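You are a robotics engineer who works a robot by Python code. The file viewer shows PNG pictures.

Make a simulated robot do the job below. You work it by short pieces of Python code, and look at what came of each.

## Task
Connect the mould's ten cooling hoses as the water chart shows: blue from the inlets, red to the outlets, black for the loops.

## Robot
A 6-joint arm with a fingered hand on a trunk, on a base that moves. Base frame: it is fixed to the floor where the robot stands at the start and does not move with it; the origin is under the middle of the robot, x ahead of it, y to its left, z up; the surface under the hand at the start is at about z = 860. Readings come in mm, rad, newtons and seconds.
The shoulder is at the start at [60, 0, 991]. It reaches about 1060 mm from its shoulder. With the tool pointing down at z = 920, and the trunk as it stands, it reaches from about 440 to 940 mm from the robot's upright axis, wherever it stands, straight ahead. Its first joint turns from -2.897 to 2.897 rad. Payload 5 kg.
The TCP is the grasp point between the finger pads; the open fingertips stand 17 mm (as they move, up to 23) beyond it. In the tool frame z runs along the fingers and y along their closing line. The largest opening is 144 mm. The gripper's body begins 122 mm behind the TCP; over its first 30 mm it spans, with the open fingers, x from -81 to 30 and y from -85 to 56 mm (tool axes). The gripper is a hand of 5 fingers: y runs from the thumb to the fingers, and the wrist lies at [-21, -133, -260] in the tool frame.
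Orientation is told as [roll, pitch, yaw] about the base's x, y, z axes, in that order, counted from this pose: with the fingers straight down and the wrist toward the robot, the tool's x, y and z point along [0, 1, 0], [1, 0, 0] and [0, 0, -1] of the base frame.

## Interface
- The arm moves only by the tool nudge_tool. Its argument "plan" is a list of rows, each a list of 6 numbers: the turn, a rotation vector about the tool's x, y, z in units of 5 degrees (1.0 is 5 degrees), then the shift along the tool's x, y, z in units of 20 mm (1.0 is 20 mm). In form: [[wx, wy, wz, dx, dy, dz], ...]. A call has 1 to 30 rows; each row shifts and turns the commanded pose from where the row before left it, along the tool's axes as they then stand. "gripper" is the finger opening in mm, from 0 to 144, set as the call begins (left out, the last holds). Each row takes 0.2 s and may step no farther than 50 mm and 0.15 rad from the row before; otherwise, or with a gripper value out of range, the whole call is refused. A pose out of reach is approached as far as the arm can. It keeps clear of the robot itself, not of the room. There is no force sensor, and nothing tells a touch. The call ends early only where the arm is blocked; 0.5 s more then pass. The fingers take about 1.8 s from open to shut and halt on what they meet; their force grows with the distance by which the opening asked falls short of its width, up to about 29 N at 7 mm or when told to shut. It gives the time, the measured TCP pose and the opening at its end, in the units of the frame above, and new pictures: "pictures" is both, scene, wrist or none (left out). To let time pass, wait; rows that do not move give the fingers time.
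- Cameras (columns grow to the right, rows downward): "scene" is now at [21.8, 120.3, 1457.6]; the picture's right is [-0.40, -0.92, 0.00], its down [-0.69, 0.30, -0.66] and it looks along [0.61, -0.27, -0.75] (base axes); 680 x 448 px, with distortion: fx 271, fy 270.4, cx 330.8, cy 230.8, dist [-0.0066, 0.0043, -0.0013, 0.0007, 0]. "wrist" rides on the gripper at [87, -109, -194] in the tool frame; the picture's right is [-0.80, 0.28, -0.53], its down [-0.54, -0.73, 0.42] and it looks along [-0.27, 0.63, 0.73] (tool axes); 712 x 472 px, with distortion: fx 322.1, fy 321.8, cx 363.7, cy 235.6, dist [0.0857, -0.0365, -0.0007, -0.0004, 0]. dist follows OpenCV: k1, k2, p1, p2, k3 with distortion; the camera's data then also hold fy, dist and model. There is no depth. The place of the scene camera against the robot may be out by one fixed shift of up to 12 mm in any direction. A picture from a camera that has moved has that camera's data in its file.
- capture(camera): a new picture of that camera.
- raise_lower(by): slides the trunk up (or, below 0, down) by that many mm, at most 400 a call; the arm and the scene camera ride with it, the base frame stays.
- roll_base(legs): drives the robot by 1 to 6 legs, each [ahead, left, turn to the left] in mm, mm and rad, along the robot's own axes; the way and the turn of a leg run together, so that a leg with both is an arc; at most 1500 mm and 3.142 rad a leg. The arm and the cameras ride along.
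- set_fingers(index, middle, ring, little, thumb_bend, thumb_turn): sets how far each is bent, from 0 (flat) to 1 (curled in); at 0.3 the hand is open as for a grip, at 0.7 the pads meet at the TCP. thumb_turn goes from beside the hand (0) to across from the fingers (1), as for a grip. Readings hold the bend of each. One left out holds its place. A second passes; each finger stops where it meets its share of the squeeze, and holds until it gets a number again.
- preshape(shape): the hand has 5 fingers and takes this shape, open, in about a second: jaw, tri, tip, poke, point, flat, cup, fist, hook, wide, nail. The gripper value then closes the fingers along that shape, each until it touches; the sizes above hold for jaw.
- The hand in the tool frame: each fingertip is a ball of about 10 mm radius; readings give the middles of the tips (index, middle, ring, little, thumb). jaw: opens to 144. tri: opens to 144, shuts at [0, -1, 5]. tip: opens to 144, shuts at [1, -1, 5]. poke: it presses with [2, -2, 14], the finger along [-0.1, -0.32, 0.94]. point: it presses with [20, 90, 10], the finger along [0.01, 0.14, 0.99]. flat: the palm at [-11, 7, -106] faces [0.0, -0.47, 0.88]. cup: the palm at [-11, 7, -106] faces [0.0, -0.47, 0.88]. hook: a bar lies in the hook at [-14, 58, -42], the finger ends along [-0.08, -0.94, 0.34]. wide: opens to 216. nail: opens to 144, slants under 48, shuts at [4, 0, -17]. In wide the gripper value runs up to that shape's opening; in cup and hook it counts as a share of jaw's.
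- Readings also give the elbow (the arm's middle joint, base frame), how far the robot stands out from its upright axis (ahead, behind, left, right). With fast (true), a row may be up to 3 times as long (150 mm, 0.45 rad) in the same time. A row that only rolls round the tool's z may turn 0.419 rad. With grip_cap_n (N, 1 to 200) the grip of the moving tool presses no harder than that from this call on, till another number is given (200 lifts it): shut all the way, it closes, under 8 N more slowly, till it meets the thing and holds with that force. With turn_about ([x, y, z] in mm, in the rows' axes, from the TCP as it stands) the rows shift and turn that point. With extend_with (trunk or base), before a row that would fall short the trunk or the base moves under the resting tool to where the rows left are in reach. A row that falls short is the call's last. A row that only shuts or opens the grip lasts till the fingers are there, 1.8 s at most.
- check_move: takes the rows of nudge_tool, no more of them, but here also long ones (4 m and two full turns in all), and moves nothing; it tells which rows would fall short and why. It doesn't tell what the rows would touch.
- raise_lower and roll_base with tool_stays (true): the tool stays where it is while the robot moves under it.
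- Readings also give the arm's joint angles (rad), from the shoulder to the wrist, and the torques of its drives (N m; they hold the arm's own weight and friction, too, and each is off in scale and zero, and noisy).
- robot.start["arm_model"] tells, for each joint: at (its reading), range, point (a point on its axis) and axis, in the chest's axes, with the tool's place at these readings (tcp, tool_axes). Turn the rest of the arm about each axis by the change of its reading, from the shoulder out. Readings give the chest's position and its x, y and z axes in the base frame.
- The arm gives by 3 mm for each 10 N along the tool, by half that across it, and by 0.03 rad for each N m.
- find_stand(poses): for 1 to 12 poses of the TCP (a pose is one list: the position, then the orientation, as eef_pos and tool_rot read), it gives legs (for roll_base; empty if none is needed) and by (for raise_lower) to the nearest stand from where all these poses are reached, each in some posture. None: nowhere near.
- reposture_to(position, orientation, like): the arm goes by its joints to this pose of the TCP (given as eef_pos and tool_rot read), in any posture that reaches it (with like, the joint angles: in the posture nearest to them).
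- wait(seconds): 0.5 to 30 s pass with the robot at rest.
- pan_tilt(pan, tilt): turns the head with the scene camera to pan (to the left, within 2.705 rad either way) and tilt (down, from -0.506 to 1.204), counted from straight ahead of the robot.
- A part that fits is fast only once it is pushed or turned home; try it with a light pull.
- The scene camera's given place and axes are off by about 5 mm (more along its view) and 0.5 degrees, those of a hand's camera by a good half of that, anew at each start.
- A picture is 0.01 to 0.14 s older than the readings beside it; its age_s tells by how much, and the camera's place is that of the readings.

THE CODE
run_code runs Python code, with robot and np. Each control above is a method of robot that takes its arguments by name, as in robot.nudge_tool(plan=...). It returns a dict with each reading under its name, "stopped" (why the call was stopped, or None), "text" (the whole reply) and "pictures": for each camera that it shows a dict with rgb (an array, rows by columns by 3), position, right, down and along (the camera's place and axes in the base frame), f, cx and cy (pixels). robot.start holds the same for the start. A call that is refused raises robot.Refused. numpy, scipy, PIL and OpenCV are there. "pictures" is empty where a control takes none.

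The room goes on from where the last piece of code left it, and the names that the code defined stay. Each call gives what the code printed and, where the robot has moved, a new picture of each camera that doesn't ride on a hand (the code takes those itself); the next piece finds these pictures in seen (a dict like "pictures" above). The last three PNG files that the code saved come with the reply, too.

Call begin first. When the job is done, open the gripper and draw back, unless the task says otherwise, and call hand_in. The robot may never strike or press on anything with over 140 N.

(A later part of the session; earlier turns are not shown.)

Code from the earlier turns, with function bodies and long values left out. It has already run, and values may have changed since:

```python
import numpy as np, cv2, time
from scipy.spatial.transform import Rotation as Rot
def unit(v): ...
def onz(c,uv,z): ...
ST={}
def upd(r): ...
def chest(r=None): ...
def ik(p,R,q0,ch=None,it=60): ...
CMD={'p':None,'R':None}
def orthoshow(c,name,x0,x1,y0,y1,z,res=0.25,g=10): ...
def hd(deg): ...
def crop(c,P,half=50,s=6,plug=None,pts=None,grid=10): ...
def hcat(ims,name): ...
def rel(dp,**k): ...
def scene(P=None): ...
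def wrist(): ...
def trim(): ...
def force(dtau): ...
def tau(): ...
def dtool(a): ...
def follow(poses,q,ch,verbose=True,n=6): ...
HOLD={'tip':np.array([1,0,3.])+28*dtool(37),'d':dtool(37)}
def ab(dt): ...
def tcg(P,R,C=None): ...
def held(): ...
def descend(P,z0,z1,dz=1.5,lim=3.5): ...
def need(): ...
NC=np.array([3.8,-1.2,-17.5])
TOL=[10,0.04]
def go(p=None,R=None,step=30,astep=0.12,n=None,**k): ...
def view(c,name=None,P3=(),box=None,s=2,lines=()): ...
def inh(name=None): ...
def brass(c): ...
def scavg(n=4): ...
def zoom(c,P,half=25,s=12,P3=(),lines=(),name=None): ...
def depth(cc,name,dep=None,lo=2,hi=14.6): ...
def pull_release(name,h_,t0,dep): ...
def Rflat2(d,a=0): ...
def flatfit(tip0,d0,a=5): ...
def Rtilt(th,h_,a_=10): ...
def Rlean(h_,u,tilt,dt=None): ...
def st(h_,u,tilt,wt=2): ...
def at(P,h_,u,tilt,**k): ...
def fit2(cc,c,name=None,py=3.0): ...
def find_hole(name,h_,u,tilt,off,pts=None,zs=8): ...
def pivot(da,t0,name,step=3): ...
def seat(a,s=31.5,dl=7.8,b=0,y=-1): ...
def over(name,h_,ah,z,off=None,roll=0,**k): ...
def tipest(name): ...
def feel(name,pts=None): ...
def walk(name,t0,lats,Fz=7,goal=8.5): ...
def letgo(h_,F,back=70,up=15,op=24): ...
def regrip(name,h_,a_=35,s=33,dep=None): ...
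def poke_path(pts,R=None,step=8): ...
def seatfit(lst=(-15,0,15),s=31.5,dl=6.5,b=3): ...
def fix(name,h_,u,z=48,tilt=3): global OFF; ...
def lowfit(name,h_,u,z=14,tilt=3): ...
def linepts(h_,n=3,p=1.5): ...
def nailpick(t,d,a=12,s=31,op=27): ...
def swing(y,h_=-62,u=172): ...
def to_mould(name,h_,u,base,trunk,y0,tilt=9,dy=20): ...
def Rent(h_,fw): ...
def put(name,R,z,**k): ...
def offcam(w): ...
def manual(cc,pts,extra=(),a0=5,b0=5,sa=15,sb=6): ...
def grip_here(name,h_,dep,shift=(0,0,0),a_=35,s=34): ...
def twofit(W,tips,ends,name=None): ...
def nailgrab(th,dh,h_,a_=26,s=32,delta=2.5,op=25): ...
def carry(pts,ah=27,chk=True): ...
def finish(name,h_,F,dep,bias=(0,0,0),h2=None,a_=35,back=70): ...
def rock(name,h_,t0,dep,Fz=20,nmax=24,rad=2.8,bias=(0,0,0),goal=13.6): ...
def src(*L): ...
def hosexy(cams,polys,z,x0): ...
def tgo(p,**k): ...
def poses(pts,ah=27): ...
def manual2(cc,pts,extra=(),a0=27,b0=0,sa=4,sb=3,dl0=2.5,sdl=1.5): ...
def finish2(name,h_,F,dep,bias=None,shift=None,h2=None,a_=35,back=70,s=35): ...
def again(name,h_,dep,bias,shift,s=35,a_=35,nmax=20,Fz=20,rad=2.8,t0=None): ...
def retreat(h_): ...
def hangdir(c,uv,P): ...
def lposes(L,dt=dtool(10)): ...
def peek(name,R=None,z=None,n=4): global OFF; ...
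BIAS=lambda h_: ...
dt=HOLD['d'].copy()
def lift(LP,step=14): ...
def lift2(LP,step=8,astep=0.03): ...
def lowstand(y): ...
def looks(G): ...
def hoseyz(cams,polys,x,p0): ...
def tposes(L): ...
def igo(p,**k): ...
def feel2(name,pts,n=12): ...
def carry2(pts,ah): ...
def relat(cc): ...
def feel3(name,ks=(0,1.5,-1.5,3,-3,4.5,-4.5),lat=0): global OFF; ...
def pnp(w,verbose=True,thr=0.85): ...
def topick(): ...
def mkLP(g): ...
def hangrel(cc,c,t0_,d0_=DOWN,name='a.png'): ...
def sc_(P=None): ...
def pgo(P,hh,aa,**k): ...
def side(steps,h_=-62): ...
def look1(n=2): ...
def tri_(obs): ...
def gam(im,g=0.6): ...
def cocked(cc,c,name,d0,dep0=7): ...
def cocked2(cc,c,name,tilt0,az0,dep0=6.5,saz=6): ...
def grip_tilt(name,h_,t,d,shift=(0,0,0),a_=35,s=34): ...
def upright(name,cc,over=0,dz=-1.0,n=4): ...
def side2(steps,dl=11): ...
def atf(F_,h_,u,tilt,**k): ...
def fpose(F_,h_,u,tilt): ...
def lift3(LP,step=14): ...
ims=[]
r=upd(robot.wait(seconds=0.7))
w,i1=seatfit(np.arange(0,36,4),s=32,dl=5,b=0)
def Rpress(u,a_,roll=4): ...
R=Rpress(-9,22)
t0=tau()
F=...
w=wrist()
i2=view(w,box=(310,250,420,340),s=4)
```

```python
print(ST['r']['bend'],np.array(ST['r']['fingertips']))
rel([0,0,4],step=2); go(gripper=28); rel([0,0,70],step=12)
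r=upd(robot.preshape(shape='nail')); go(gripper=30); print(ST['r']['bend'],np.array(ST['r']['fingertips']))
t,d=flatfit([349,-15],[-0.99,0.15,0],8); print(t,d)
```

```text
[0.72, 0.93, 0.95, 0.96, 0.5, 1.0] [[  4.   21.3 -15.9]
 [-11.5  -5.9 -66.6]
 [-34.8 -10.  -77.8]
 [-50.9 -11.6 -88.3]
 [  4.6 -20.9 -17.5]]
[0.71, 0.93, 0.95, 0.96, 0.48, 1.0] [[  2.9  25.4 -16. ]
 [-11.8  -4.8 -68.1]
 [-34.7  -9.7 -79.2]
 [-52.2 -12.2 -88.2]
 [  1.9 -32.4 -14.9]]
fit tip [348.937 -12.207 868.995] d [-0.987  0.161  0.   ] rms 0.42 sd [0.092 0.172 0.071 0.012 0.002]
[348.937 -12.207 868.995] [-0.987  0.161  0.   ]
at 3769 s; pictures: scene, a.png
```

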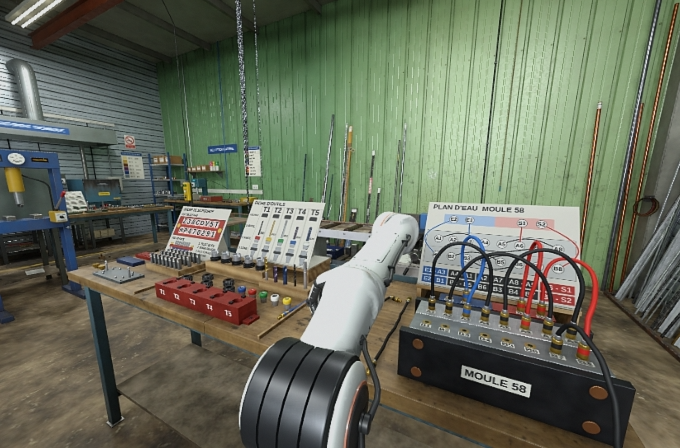

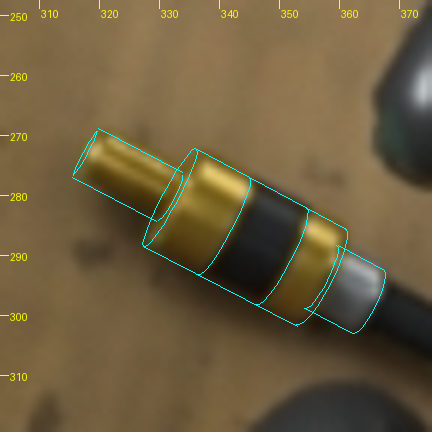

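```python
def nailpick2(t,d,a=18,s=31,op=25,Fp=11):
    d=unit([d[0],d[1],0]); R=Rflat2(d,a); g=t-s*d; g[2]=871.5; P_=tcg(g,R,NC)
    go(P_+[0,0,25],R,step=15,gripper=op); trim(); TOL[:]=[30,0.09]
    w=descend(P_,P_[2]+5,P_[2]-10,dz=1.0,lim=Fp); i0=crop(w,g,40,5,(t,d)); t0=tau()
    HOLD['tip']=w['R'].T@(t-w['p']); HOLD['d']=w['R'].T@d
    go(gripper=0,grip_cap_n=200); upd(robot.wait(seconds=0.8)); w=wrist(); print('sep',held(),'dF',force(tau()-t0).round(1),(w['p']+w['tips']@w['R'].T)[[0,4],2].round(1)); need()
    i1=inh(); rel([0,0,20],step=5); TOL[:]=[10,0.04]; need()
    return hcat([i0,i1,inh()],'b.png')
nailpick2(t,d,a=18,s=30.5)
```

```text
trim [ 0.613 -1.182  0.894] [ 0.    -0.003  0.   ]
stop z 849.6822463862101 F [ 0.693 -2.376 11.33 ] lag [-1.248  0.428  4.159] tips [382.383   7.63  869.982 373.902 -39.118 871.671]
sep 30.4 dF [-2.3  0.2 -4.2] [869.4 870.7]
a 18.1 b -0.1 s 29.0 delta 1.2 sep 30.4 tips [  4.7  13.2 -16.3   3.6 -17.2 -18.1]
a 19.4 b 0.8 s 28.2 delta 4.3 sep 30.7 tips [  5.   12.8 -16.5   2.6 -17.9 -18.9]
at 3780 s; pictures: scene, b.png
```

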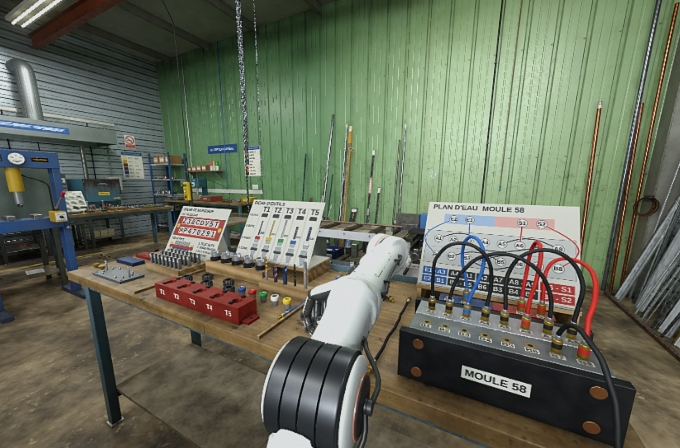

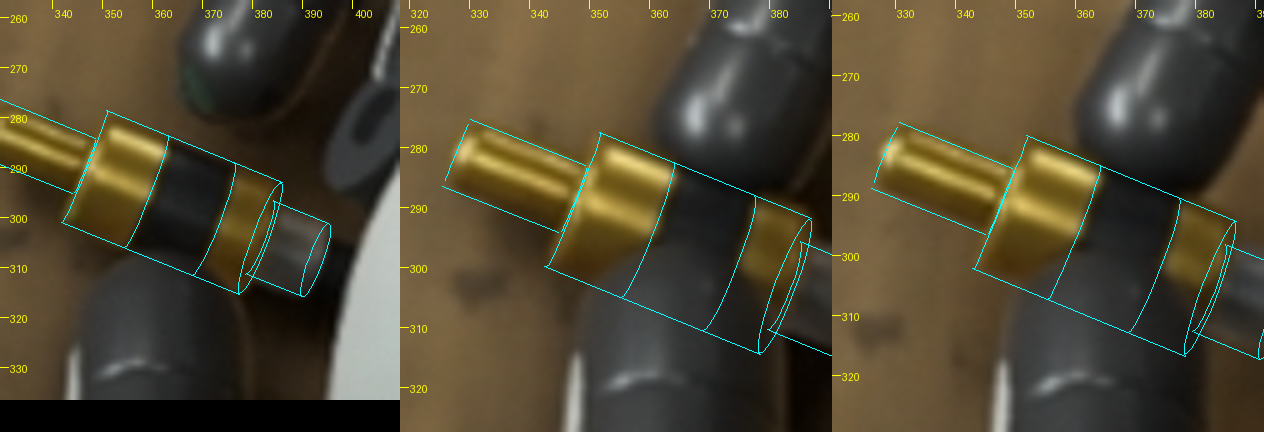

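```python
W=[]
for P_,u in [([372,60,900],-5),([365,135,905],0)]:
    R=Rlean(u,u,90); go(tcg(P_,R,NC),R,step=10,astep=0.04); need(); w=wrist(); W.append(w); print(held())
hcat([orthoshow(w,None,300,440,100,230,869,0.25,10) for w in W],'a.png'); c=scene([380,140,880]); zoom(c,[380,140,900],70,5,[]).save('b.png')
```

```text
30.7
30.6
at 3786 s; pictures: scene, a.png, b.png
```

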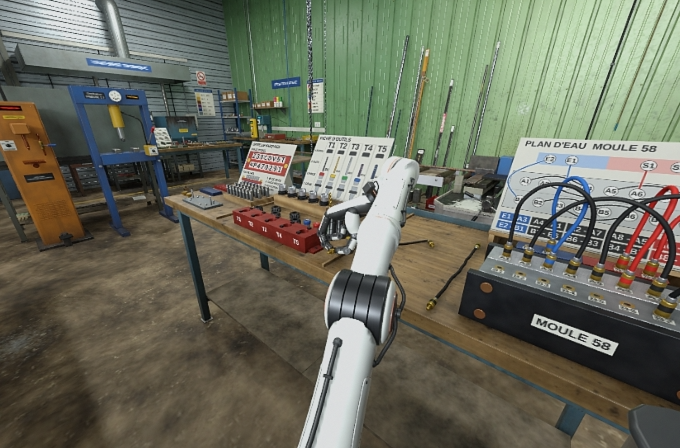

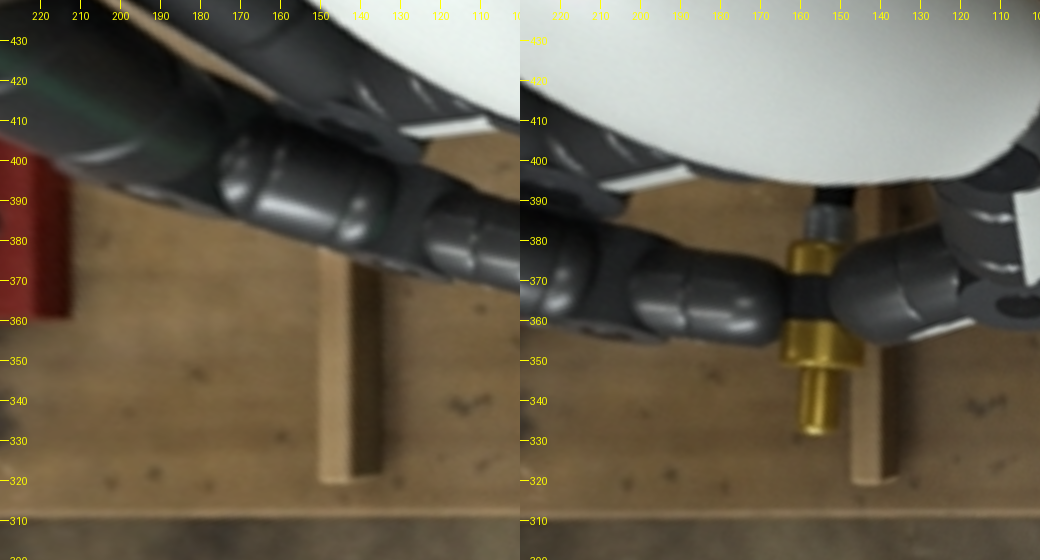

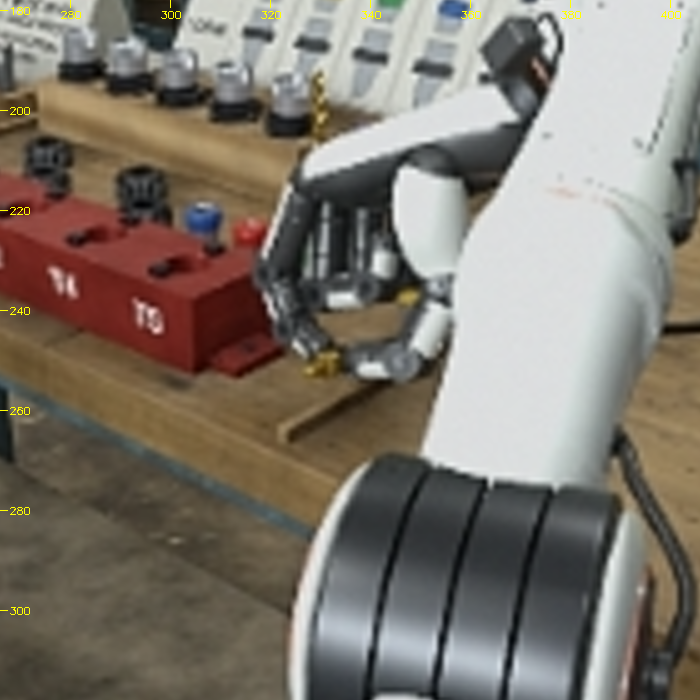

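```python
w=wrist(); i0=inh()
def seatdeep(x=362,y=143.3,a_=22,zlim=876.5):
    R=Rlean(0,0,90,dtool(a_)); w=wrist(); ym=0.5*(w['tips'][0,1]+w['tips'][4,1]); C=NC.copy(); C[1]=ym
    go(tcg([x,y,892],R,C),R,step=8,astep=0.04); trim(); TOL[:]=[30,0.09]; t0=tau(); log=[]
    for i in range(10):
        rel([0,0,-1.5]); F=force(tau()-t0)
        if F[2]>2.5: break
    w=wrist(); print('touch',F.round(1),(w['p']+w['R']@C).round(1)); go(grip_cap_n=6); upd(robot.wait(seconds=0.5))
    for i in range(12):
        rel([0,0,-1.0]); F=force(tau()-t0); z=(ST['p']+ST['R']@C)[2]; log.append('%.1f:%.0f:%.1f'%(z,F[2],held()))
        if F[2]>15 or z<zlim: break
    print(' | '.join(log)); i1=inh(); go(grip_cap_n=200); upd(robot.wait(seconds=0.7)); need(); rel([0,0,22],step=5); TOL[:]=[10,0.04]
    return [i1,inh()]
hcat([i0]+seatdeep(),'a.png')
```

```text
a 14.9 b 1.3 s 29.5 delta 4.0 sep 30.6 tips [  6.   12.8 -16.5   4.8 -17.8 -17.5]
trim [-0.007  0.783  0.909] [0.002 0.005 0.001]
touch [-0.6  0.5  3.4] [362.1 141.6 883.8]
884.2:6:31.3 | 884.2:5:31.3 | 883.9:7:31.3 | 882.7:8:31.3 | 882.0:10:31.3 | 878.7:3:32.8 | 875.7:-1:27.0
a 9.3 b 15.8 s 30.4 delta -13.7 sep 27.0 tips [  4.9  11.1 -15.9   3.4 -15.9 -17.7]
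a 20.8 b 21.0 s 27.7 delta -22.5 sep 14.8 tips [  7.2   3.7 -18.    3.6 -11.1 -18. ]
at 3799 s; pictures: scene, a.png
```

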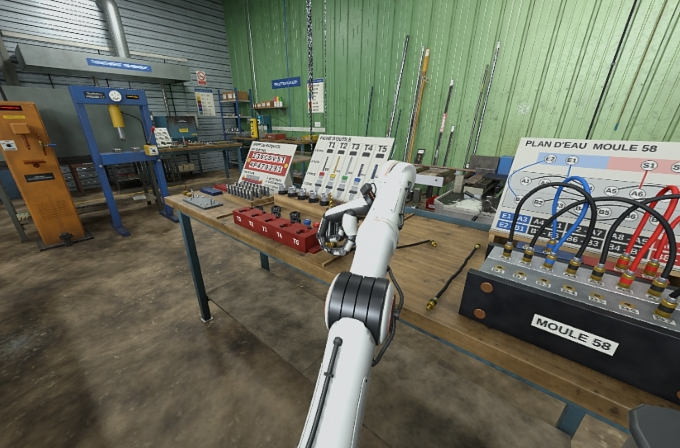

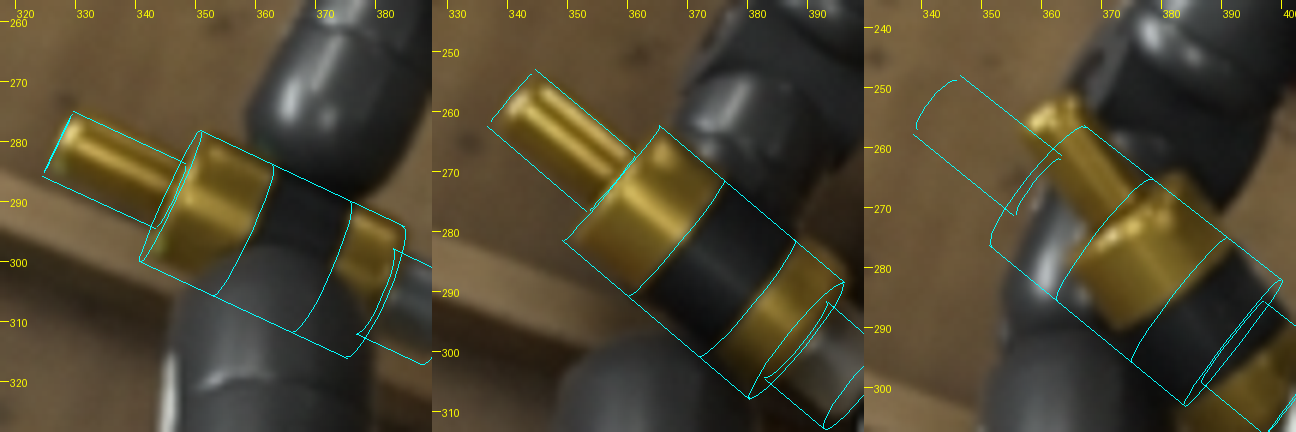

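```python
ims=[]
for P_,u in [([372,100,897],-6),([385,40,885],-12),([388,30,879],-12)]:
    R=Rlean(u,u,90,dtool(20)); go(tcg(P_,R,NC),R,step=8,astep=0.04); w=wrist(); ims.append(view(w,box=(310,230,440,340),s=2.5))
for g_ in (10,13.5):
    go(gripper=g_); upd(robot.wait(seconds=0.6)); w=wrist(); print(held()); ims.append(view(w,box=(310,230,440,340),s=2.5))
hcat(ims,'a.png')
```

```text
32.3
34.3
at 3808 s; pictures: scene, a.png
```

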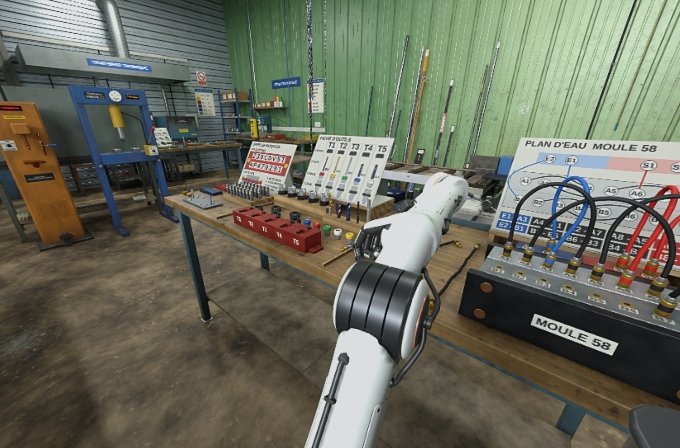

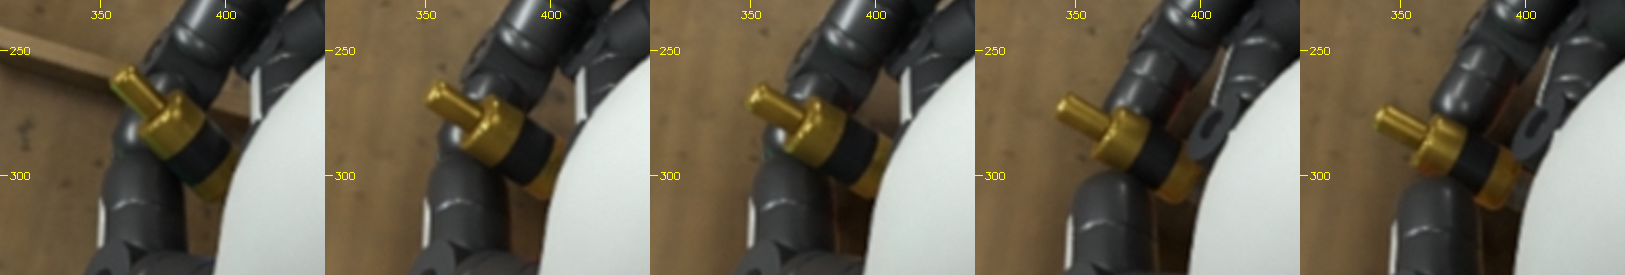

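```python
rel([0,0,-5],step=3); go(gripper=28); rel([0,0,40],step=10); go(gripper=30)
w=wrist(); orthoshow(w,'b.png',330,460,-30,90,869,0.25,10)
```

```text
at 3811 s; pictures: scene, b.png
```

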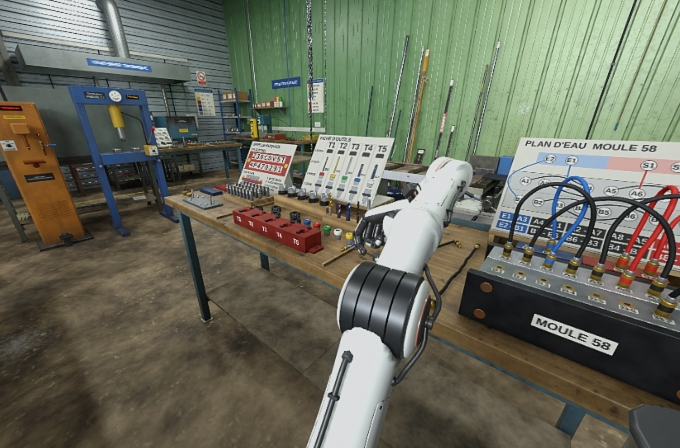

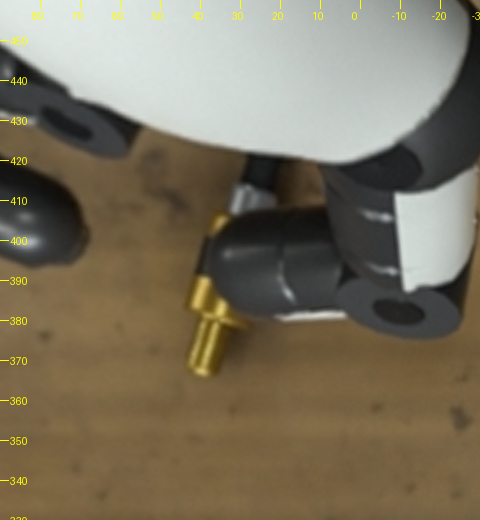

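```python
t,d=flatfit([366.5,39.5],[-0.965,0.26,0],8)
nailpick2(t,d,a=18,s=31.5,Fp=5)
def seatrest(x=362,y=143.3,a_=22,dl=-0.5,dx=0):
    R=Rlean(0,0,90,dtool(a_)); w=wrist(); ym=0.5*(w['tips'][0,1]+w['tips'][4,1]); C=NC.copy(); C[1]=ym
    go(tcg([x,y,900],R,C),R,step=10,astep=0.04); go(tcg([x,y,890],R,C),R,step=5); trim(); t0=tau()
    for i in range(10):
        rel([0,0,-1.2]); F=force(tau()-t0)
        if F[2]>2.2: break
    w=wrist(); g=w['p']+w['R']@C; print('touch',F.round(1),g.round(1)); rel([0,0,F[2]*0.35]); i0=inh()
    go(gripper=15.5); upd(robot.wait(seconds=0.5)); print('open',held()); w=wrist(); g=w['p']+w['R']@C
    rel([dx,0,879.8+dl-g[2]],step=2); w=wrist(); print((w['p']+w['R']@C).round(1),force(tau()-t0).round(1)); i1=view(w,box=(318,255,400,330),s=5.5)
    return [i0,i1]
hcat(seatrest(),'a.png')
```

```text
fit tip [365.817  39.939 868.996] d [-0.96  0.28  0.  ] rms 0.39 sd [0.101 0.174 0.071 0.012 0.002]
trim [-0.514 -1.604 -1.205] [0.001 0.002 0.003]
stop z 850.6822463862101 F [-0.972 -1.282  7.221] lag [0.434 0.93  4.055] tips [402.082  54.712 871.082 390.348  10.725 873.14 ]
sep 29.900000000000002 dF [-1.7  0.6 -1.5] [871.3 871.8]
a 17.3 b -3.8 s 30.1 delta 3.1 sep 29.9 tips [  5.2  11.8 -17.    2.4 -18.1 -18.5]
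a 16.5 b 2.4 s 31.0 delta 4.6 sep 30.9 tips [  5.2  13.  -15.6   4.  -17.9 -18.3]
trim [0.805 1.094 2.165] [ 0.001 -0.    -0.006]
touch [ 1.3 -0.4  3.9] [361.8 141.9 883.3]
a 18.0 b -1.6 s 31.0 delta 3.4 sep 30.2 tips [  5.   13.  -16.6   2.9 -17.2 -18.2]
open 36.3
[361.3 142.  880. ] [0.4 1.2 0.3]
at 3834 s; pictures: scene, b.png, a.png
```

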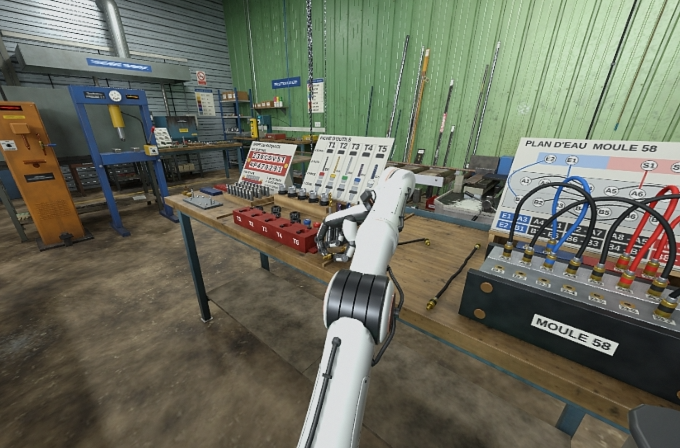

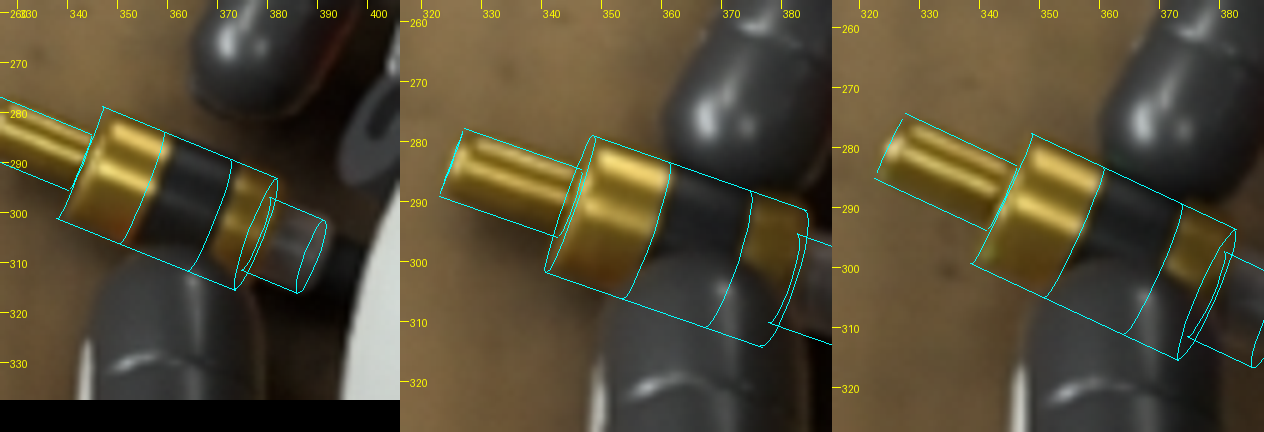

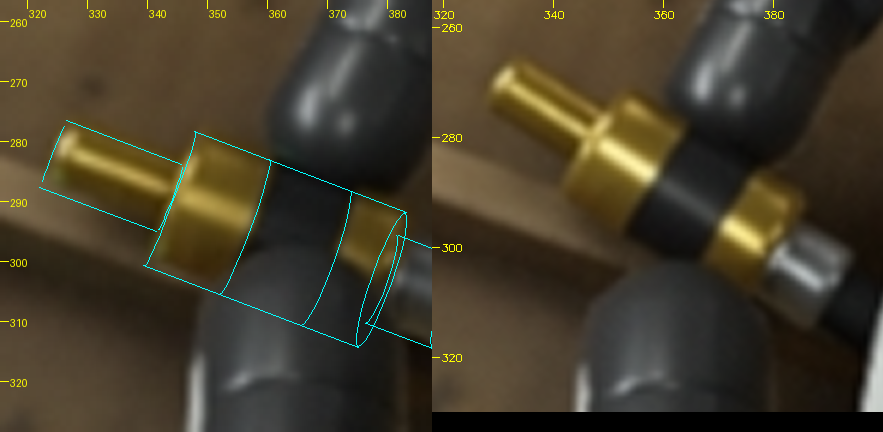

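```python
w=wrist(); C=NC.copy(); g=CMD['p']+CMD['R']@C; Q=Rot.from_rotvec([0,0,np.radians(-11)]).as_matrix(); R=Q@CMD['R']
go(g-R@C+[0,0,-0.5],R,step=4,astep=0.04); w=wrist(); i0=view(w,box=(318,255,400,330),s=5.5)
go(gripper=0,grip_cap_n=6); upd(robot.wait(seconds=0.5)); print(held()); go(grip_cap_n=200); upd(robot.wait(seconds=0.6)); need()
w,i1=seatfit(np.arange(8,36,4),s=31,dl=0,b=2); rel([0,-6,22],step=5); need(); i2=inh(); hcat([i0,i1,i2],'a.png')
```

```text
34.3
in hand: tip [33.828  1.498 -9.963] a 17.6 b 3.2 s 31.0 off [ 0.523  0.979 -1.829] lean [ 55.4 -14. ]
a 16.3 b 5.4 s 31.7 delta -3.4 sep 32.0 tips [  4.7  13.8 -16.    3.9 -18.2 -19. ]
at 3839 s; pictures: scene, a.png
```

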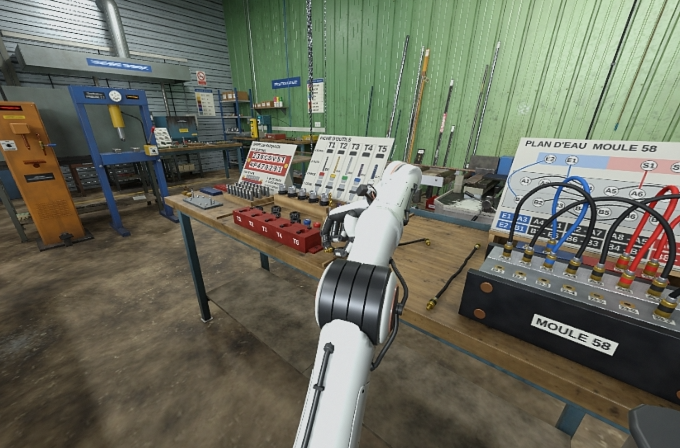

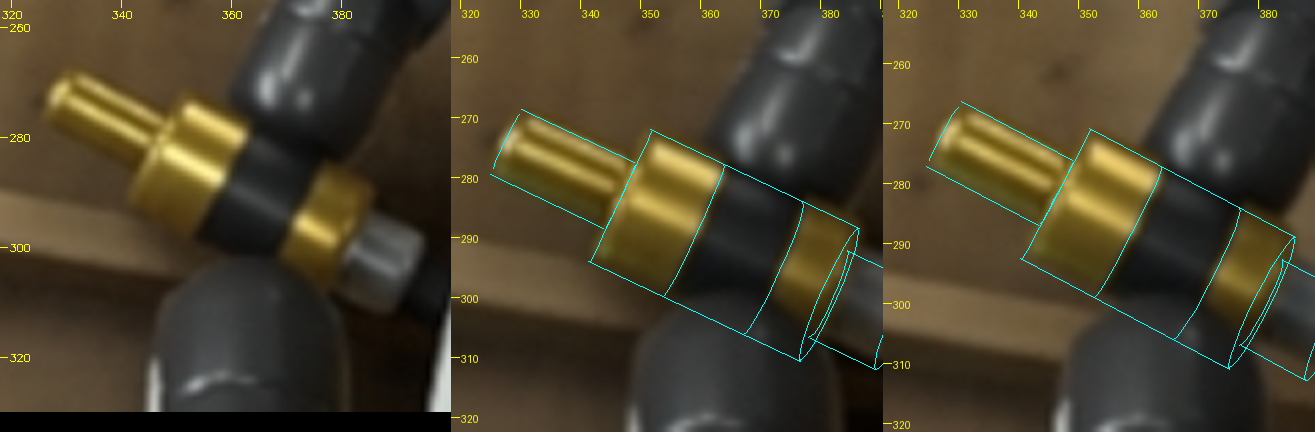

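```python
c=scene([550,0,900]); zoom(c,[520,0,880],110,4,[]).save('a.png')
print(onz(c,(0,0),869) if False else '', ST['r']['chest position'])
LP=[([385,110,925],90,-8,-25),([400,95,965],90,14,-36),([415,85,1015],90,30,-45),([430,75,1100],88,32,-50),([440,60,1200],85,25,-58),([445,45,1275],80,8,-76),([450,30,1285],68,-22,-107),([455,20,1275],54,-45,-132),([455,20,1265],44,-55,-146)]
PL=lposes(LP,HOLD['d']); o=follow(PL,np.array(ST['r']['joint angles']),chest())
for p,R in PL: print('cam',(p+R@np.array([87,-109,-194])).round(),'wrist',(p+R@np.array([-21,-133,-260])).round(),'thumb',(p+R@np.array([6,-60,-30])).round())
```

```text
[-131.1, -289.0, 759.8]
[387. 117. 908.] [ 1.6   0.32  1.3   0.55  1.51 -1.59] sv 0.36 lim 0.93 err 0.000 elbow [  -1. -198. 1083.] wr [ 400. -105. 1100.]
[408. 108. 955.] [ 1.71  0.13  1.77  1.34  1.32 -2.2 ] sv 0.54 lim 0.79 err 0.000 elbow [ -62. -221. 1106.] wr [ 335. -171. 1009.]
[ 427.   98. 1012.] [ 1.69  0.13  1.93  1.8   1.51 -2.76] sv 0.52 lim 0.24 err 0.000 elbow [ -63. -219. 1106.] wr [ 313. -164.  948.]
[ 443.   88. 1099.] [ 1.68  0.08  1.83  1.91  1.43 -2.76] sv 0.52 lim 0.25 err 0.000 elbow [ -78. -221. 1109.] wr [ 317. -160. 1007.]
[ 454.   71. 1199.] [ 1.67 -0.    1.68  1.99  1.13 -2.6 ] sv 0.52 lim 0.27 err 0.000 elbow [-108. -225. 1114.] wr [ 299. -161. 1109.]
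[ 462.   51. 1274.] [ 1.58 -0.11  1.59  2.24  0.65 -2.72] sv 0.31 lim 0.29 err 0.000 elbow [-146. -231. 1116.] wr [ 247. -129. 1190.]
[ 467.   26. 1284.] [ 1.31 -0.19  1.54  2.86  0.06 -3.  ] sv 0.03 lim 0.00 err 0.662 elbow [-170. -245. 1115.] wr [ 170.  -51. 1243.]
[ 469.    9. 1275.] [ 1.11  0.02  1.32  1.63 -0.95 -2.07] sv 0.03 lim 0.93 err 0.492 elbow [-111. -200. 1113.] wr [ 182.   59. 1241.]
[ 467.    7. 1265.] [ 1.04  0.16  1.15  1.79 -1.2  -2.31] sv 0.42 lim 0.70 err 0.000 elbow [ -80. -165. 1103.] wr [ 193.  109. 1248.]
cam [ 297.  -32. 1073.] wrist [ 400. -104. 1100.] thumb [366.  53. 918.]
cam [255. -71. 998.] wrist [ 335. -171. 1009.] thumb [378.  54. 927.]
cam [250. -51. 953.] wrist [ 313. -164.  948.] thumb [402.  62. 961.]
cam [ 263.  -43. 1011.] wrist [ 316. -160. 1007.] thumb [ 421.   56. 1044.]
cam [ 262.  -37. 1107.] wrist [ 299. -160. 1109.] thumb [ 431.   40. 1144.]
cam [ 250.   -0. 1178.] wrist [ 246. -129. 1190.] thumb [ 432.   25. 1220.]
cam [ 254.   71. 1186.] wrist [ 187.  -33. 1223.] thumb [ 426.    8. 1234.]
cam [ 279.  117. 1178.] wrist [ 183.   60. 1241.] thumb [ 418.   -0. 1232.]
cam [ 291.  136. 1168.] wrist [ 193.  109. 1248.] thumb [ 410.    2. 1229.]
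at 3840 s; pictures: scene, a.png
```

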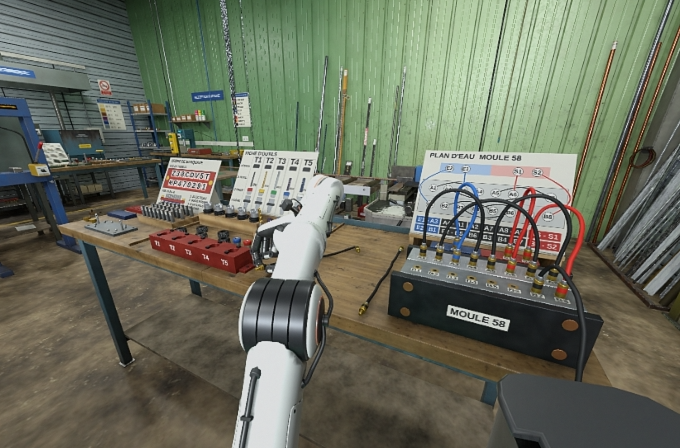

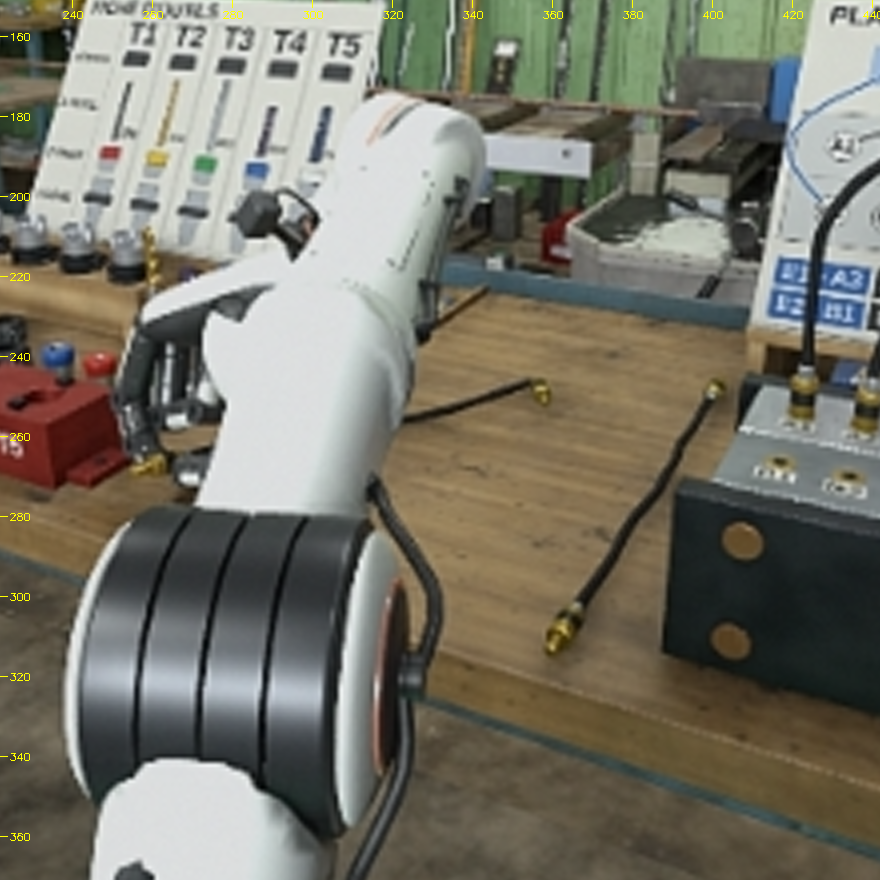

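```python
LP=[([385,120,925],90,-4,-20),([400,120,970],90,20,-30),([420,120,1025],88,34,-36),([440,115,1110],84,36,-41),([455,100,1200],74,30,-50),([460,80,1250],58,12,-72),([460,50,1255],46,-15,-103),([455,30,1250],42,-40,-130),([455,20,1245],38,-58,-150)]
PL=lposes(LP,HOLD['d']); o=follow(PL,np.array(ST['r']['joint angles']),chest())
for p,R in PL[:5]: print('cam',(p+R@np.array([87,-109,-194])).round(),'wrist',(p+R@np.array([-21,-133,-260])).round(),'thumb',(p+R@np.array([6,-60,-30])).round())
print(onz(c,(354,246),869),onz(c,(358,250),869))
```

```text
[386. 126. 908.] [ 1.59  0.39  1.19  0.49  1.62 -1.63] sv 0.35 lim 0.90 err 0.000 elbow [  21. -190. 1071.] wr [ 419.  -90. 1103.]
[406. 133. 960.] [ 1.68  0.21  1.66  1.27  1.4  -2.18] sv 0.50 lim 0.82 err 0.000 elbow [ -35. -214. 1098.] wr [ 364. -151. 1014.]
[ 429.  135. 1020.] [ 1.67  0.21  1.73  1.62  1.49 -2.56] sv 0.53 lim 0.44 err 0.000 elbow [ -34. -213. 1097.] wr [ 357. -147.  984.]
[ 451.  129. 1107.] [ 1.66  0.2   1.6   1.71  1.41 -2.56] sv 0.53 lim 0.44 err 0.000 elbow [ -40. -213. 1099.] wr [ 363. -144. 1046.]
[ 468.  112. 1198.] [ 1.67  0.15  1.41  1.68  1.2  -2.48] sv 0.49 lim 0.46 err 0.000 elbow [ -55. -217. 1104.] wr [ 350. -151. 1144.]
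[ 477.   86. 1249.] [ 1.6   0.    1.41  1.66  0.74 -2.53] sv 0.35 lim 0.47 err 0.000 elbow [-107. -222. 1114.] wr [ 281. -129. 1216.]
[ 478.   48. 1255.] [ 1.36 -0.11  1.47  1.35 -0.04 -2.18] sv 0.02 lim 0.38 err 0.000 elbow [-147. -232. 1116.] wr [ 203.  -54. 1240.]
[ 470.   20. 1250.] [ 1.12 -0.01  1.36  1.74 -0.8  -2.38] sv 0.08 lim 0.59 err 0.000 elbow [-120. -209. 1114.] wr [ 178.   46. 1241.]
[ 466.    6. 1245.] [ 1.03  0.19  1.11  1.87 -1.28 -2.4 ] sv 0.39 lim 0.60 err 0.000 elbow [ -72. -155. 1099.] wr [ 197.  123. 1243.]
cam [ 310.  -27. 1075.] wrist [ 419.  -89. 1103.] thumb [371.  62. 919.]
cam [ 273.  -60. 1003.] wrist [ 363. -151. 1014.] thumb [383.  77. 932.]
cam [277. -45. 981.] wrist [ 356. -147.  984.] thumb [409.  90. 974.]
cam [ 292.  -36. 1038.] wrist [ 363. -143. 1046.] thumb [ 434.   89. 1056.]
cam [ 298.  -35. 1117.] wrist [ 350. -150. 1144.] thumb [ 453.   70. 1148.]
[687.334  -7.649 869.   ] [660.5   -34.075 869.   ]
at 3840 s; pictures: none, as the robot has not moved
```

```python
ch=chest(); q=np.array(ST['r']['joint angles'])
LP=[([385,110,925],90,-4,-20),([395,105,970],90,20,-30),([410,105,1025],88,34,-36),([430,100,1110],84,34,-41),([445,90,1200],74,26,-50),([455,70,1250],58,8,-66),([455,45,1260],48,-18,-91),([455,30,1255],42,-42,-122),([455,20,1245],38,-58,-148)]
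PL=lposes(LP,HOLD['d'])
for dz in (0,-60):
    ch2=(ch[0]+[0,0,dz],ch[1]); q2,e=ik(ST['p'],ST['R'],q,ch2,it=100); print(dz,q2.round(2),e); o=follow(PL,q2,ch2)
```

```text
0 [ 1.48  0.59  0.    0.86  0.1   1.95 -1.49] 6.95070808168923e-08
[386. 116. 908.] [ 1.6   0.39  1.2   0.48  1.63 -1.65] sv 0.35 lim 0.90 err 0.000 elbow [  19. -193. 1073.] wr [ 419. -100. 1103.]
[401. 118. 960.] [ 1.7   0.19  1.68  1.25  1.44 -2.2 ] sv 0.51 lim 0.81 err 0.000 elbow [ -41. -218. 1100.] wr [ 359. -166. 1014.]
[ 419.  120. 1020.] [ 1.69  0.18  1.77  1.59  1.53 -2.57] sv 0.53 lim 0.43 err 0.000 elbow [ -45. -217. 1101.] wr [ 347. -162.  984.]
[ 441.  114. 1107.] [ 1.69  0.15  1.63  1.67  1.41 -2.51] sv 0.53 lim 0.44 err 0.000 elbow [ -54. -218. 1104.] wr [ 351. -160. 1054.]
[ 458.  102. 1197.] [ 1.69  0.1   1.43  1.61  1.15 -2.37] sv 0.49 lim 0.51 err 0.000 elbow [ -72. -220. 1108.] wr [ 333. -161. 1160.]
[ 471.   77. 1246.] [ 1.62  0.01  1.31  1.32  0.76 -2.13] sv 0.34 lim 0.66 err 0.000 elbow [-103. -222. 1113.] wr [ 277. -142. 1252.]
[ 472.   43. 1256.] [ 1.39 -0.08  1.32 -0.06  0.3  -0.79] sv 0.14 lim 0.95 err 0.000 elbow [-137. -227. 1116.] wr [ 203.  -67. 1286.]
[ 470.   20. 1253.] [ 1.13  0.02  1.25 -1.59  0.83  0.16] sv 0.16 lim 1.21 err 0.000 elbow [-111. -202. 1113.] wr [ 179.   43. 1273.]
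[ 466.    6. 1245.] [ 1.03  0.19  1.1  -1.95  1.27  0.02] sv 0.38 lim 0.91 err 0.000 elbow [ -71. -155. 1099.] wr [ 197.  121. 1248.]
-60 [ 1.48  0.7   0.    0.53 -0.02  2.2  -1.47] 3.9339553086195216e-07
[386. 116. 908.] [ 1.6   0.42  1.01  0.41  1.75 -1.57] sv 0.21 lim 0.61 err 0.000 elbow [  29. -191. 1007.] wr [ 419. -100. 1103.]
[401. 118. 960.] [ 1.7   0.17  1.57  1.2   1.42 -2.04] sv 0.45 lim 0.96 err 0.000 elbow [ -49. -219. 1042.] wr [ 359. -166. 1014.]
[ 419.  120. 1020.] [ 1.69  0.15  1.67  1.58  1.45 -2.41] sv 0.53 lim 0.59 err 0.000 elbow [ -57. -219. 1044.] wr [ 347. -162.  984.]
[ 441.  114. 1107.] [ 1.69  0.14  1.5   1.64  1.33 -2.34] sv 0.52 lim 0.60 err 0.000 elbow [ -57. -219. 1044.] wr [ 351. -160. 1054.]
[ 458.  102. 1197.] [ 1.69  0.14  1.24  1.52  1.1  -2.17] sv 0.43 lim 0.68 err 0.000 elbow [ -59. -219. 1045.] wr [ 333. -161. 1160.]
[ 471.   77. 1246.] [ 1.62  0.1   1.05  1.09  0.79 -1.86] sv 0.31 lim 0.87 err 0.000 elbow [ -74. -216. 1048.] wr [ 277. -142. 1252.]
[ 472.   43. 1256.] [ 1.39  0.02  1.04 -0.12  0.5  -0.84] sv 0.23 lim 1.01 err 0.000 elbow [-105. -212. 1053.] wr [ 203.  -67. 1286.]
[ 470.   20. 1253.] [ 1.13  0.12  0.96 -1.41  0.9  -0.12] sv 0.24 lim 0.93 err 0.000 elbow [ -84. -179. 1046.] wr [ 179.   43. 1273.]
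[ 466.    6. 1245.] [ 1.03  0.31  0.79 -1.85  1.28 -0.21] sv 0.28 lim 0.75 err 0.000 elbow [ -45. -128. 1025.] wr [ 197.  121. 1248.]
at 3840 s; pictures: none, as the robot has not moved
```

```python
def lift4(LP,dt,step=12,lim=12):
    ims=[]; ims2=[]; a0=ab(dt)[0]
    for (p,R),(P_,th,hh,uu) in zip(lposes(LP,dt),LP):
        go(p,R,step=step,astep=0.05); need(); print(th,uu-hh,'sep %.1f'%held(),end=' ')
        a1=ab(HOLD['d'])[0]; w,im=seatfit(np.arange(a1-20,a1+21,4),s=31.5,dl=-1.5,b=4); ims2.append(im.resize((260,260)))
        c=scene(); ims.append(zoom(c,np.array(P_)+[0,-50,-130],110,1.2,[np.array(P_)+150*hd(uu)+[0,0,-260]]))
        if abs(ab(HOLD['d'])[0]-a0)>lim: print('pivoted'); break
    hcat(ims,'a.png'); hcat(ims2,'b.png')
dt=HOLD['d'].copy(); scene([450,-30,1080]); lift4(LP[:5],dt)
```

```text
90 -16 sep 31.7 in hand: tip [ 35.602   2.721 -13.167] a 12.2 b 6.0 s 32.2 off [ 0.461  0.579 -2.424] lean [ 54.  -18.7]
90 -50 sep 29.6 in hand: tip [ 36.749   0.481 -16.212] a 10.9 b 3.2 s 32.6 off [ 0.945 -0.137 -4.87 ] lean [ 52.2 -23.7]
88 -70 sep 29.6 in hand: tip [ 36.068   1.365 -14.583] a 12.7 b 2.8 s 32.2 off [ 0.896  0.988 -4.18 ] lean [ 48.7 -30. ]
84 -75 sep 29.3 in hand: tip [ 36.182   1.426 -15.342] a 12.2 b 3.2 s 32.2 off [ 0.947  0.808 -4.615] lean [ 45.7 -33.7]
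Traceback (most recent call last):
  File "code439", line 9, in <module>
    dt=HOLD['d'].copy(); scene([450,-30,1080]); lift4(LP[:5],dt)
                                                ~~~~~^^^^^^^^^^^
  File "code439", line 4, in lift4
    go(p,R,step=step,astep=0.05); need(); print(th,uu-hh,'sep %.1f'%held(),end=' ')
                                  ~~~~^^
  File "code77", line 2, in need
    if held()<24: raise Short('lost grip')
                  ^^^^^^^^^^^^^^^^^^^^^^^^
Short: lost grip
at 3855 s; pictures: scene
```

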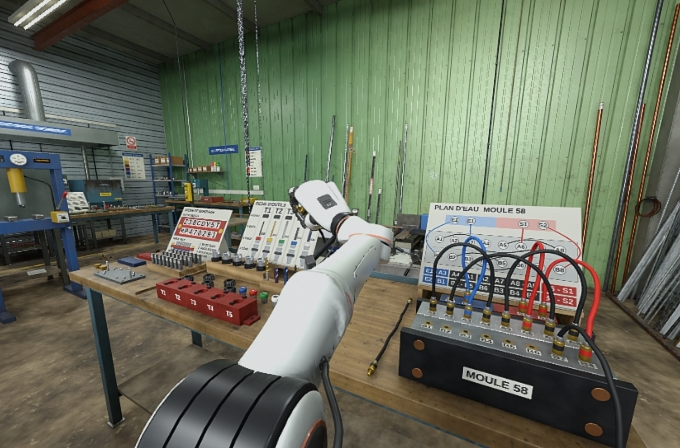

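```python
w=wrist(); c=scavg(2); print(held(),np.array(ST['r']['fingertips'])[[0,4]])
view(w,s=1.5).save('a.png'); zoom(c,[480,50,1000],130,3.5,[]).save('b.png')
```

```text
14.2 [[  5.4   6.  -16.3]
 [  1.8  -8.2 -17.9]]
at 3858 s; pictures: a.png, b.png
```

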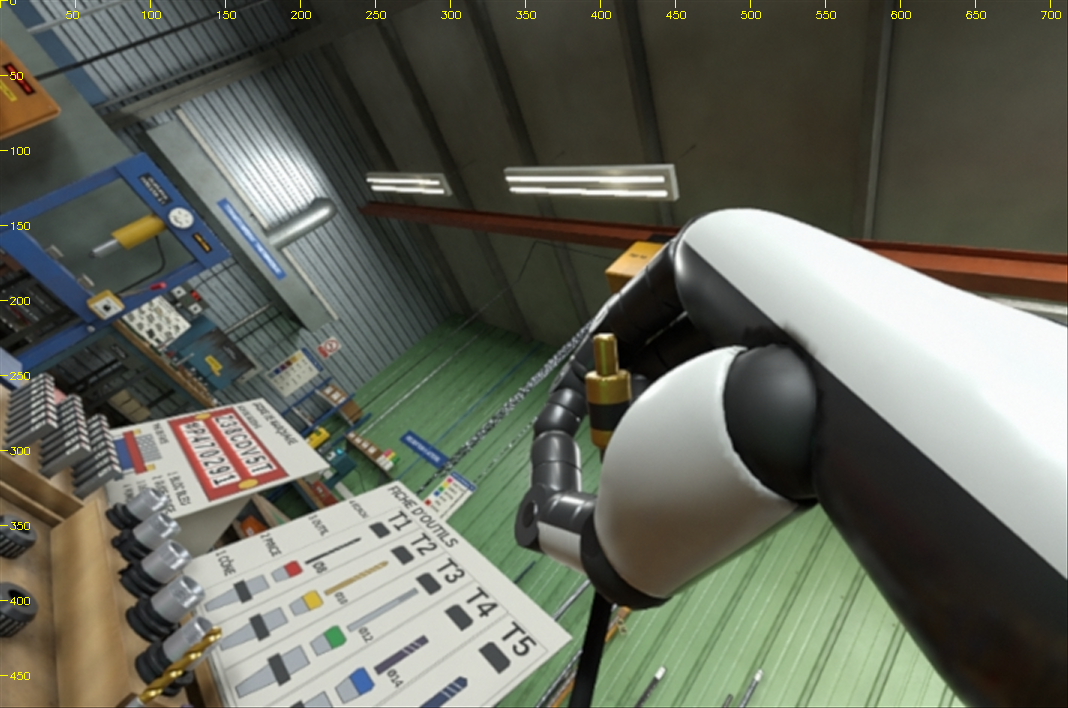

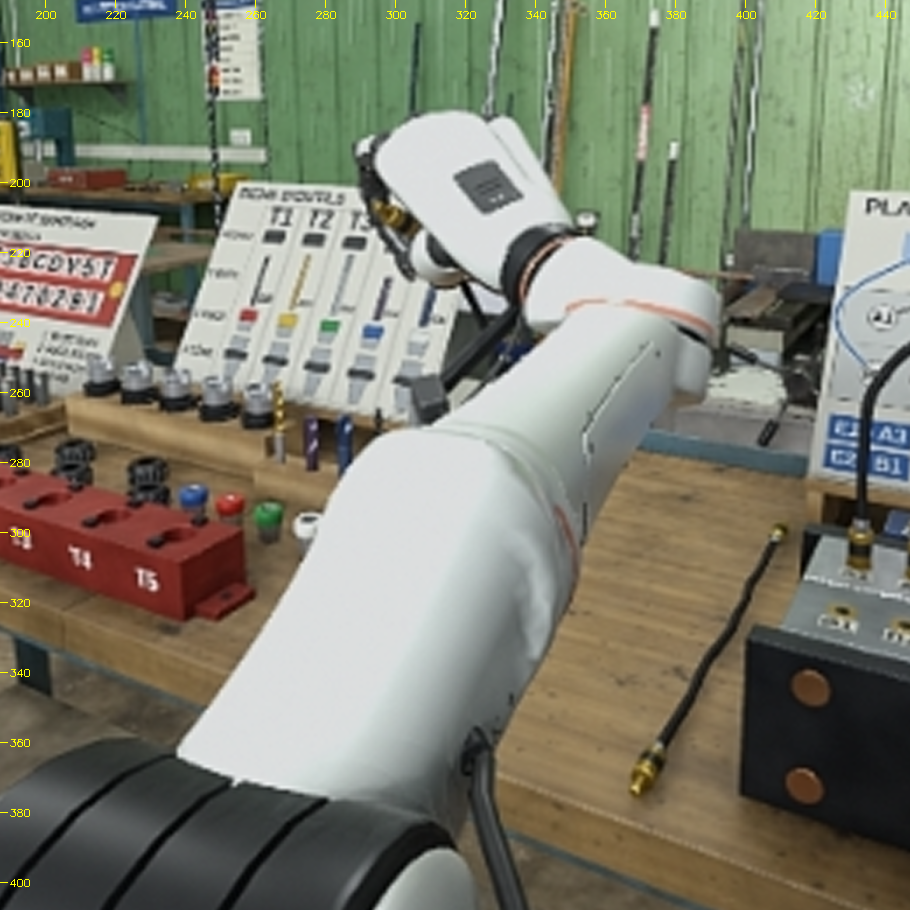

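```python
LB=[([430,90,1110],78,26,-46),([415,85,1030],84,24,-38),([400,70,970],90,14,-28),([392,55,925],90,-6,-18),([390,45,885],90,-14,-14)]
ims=[]
for p,R in lposes(LB,dt):
    go(p,R,step=8,astep=0.03); w=wrist(); ims.append(view(w,box=(320,200,480,400),s=1.7))
hcat(ims,'a.png'); c=scene([500,20,900]); zoom(c,[500,20,900],110,4,[]).save('b.png')
```

```text
at 3878 s; pictures: scene, a.png, b.png
```

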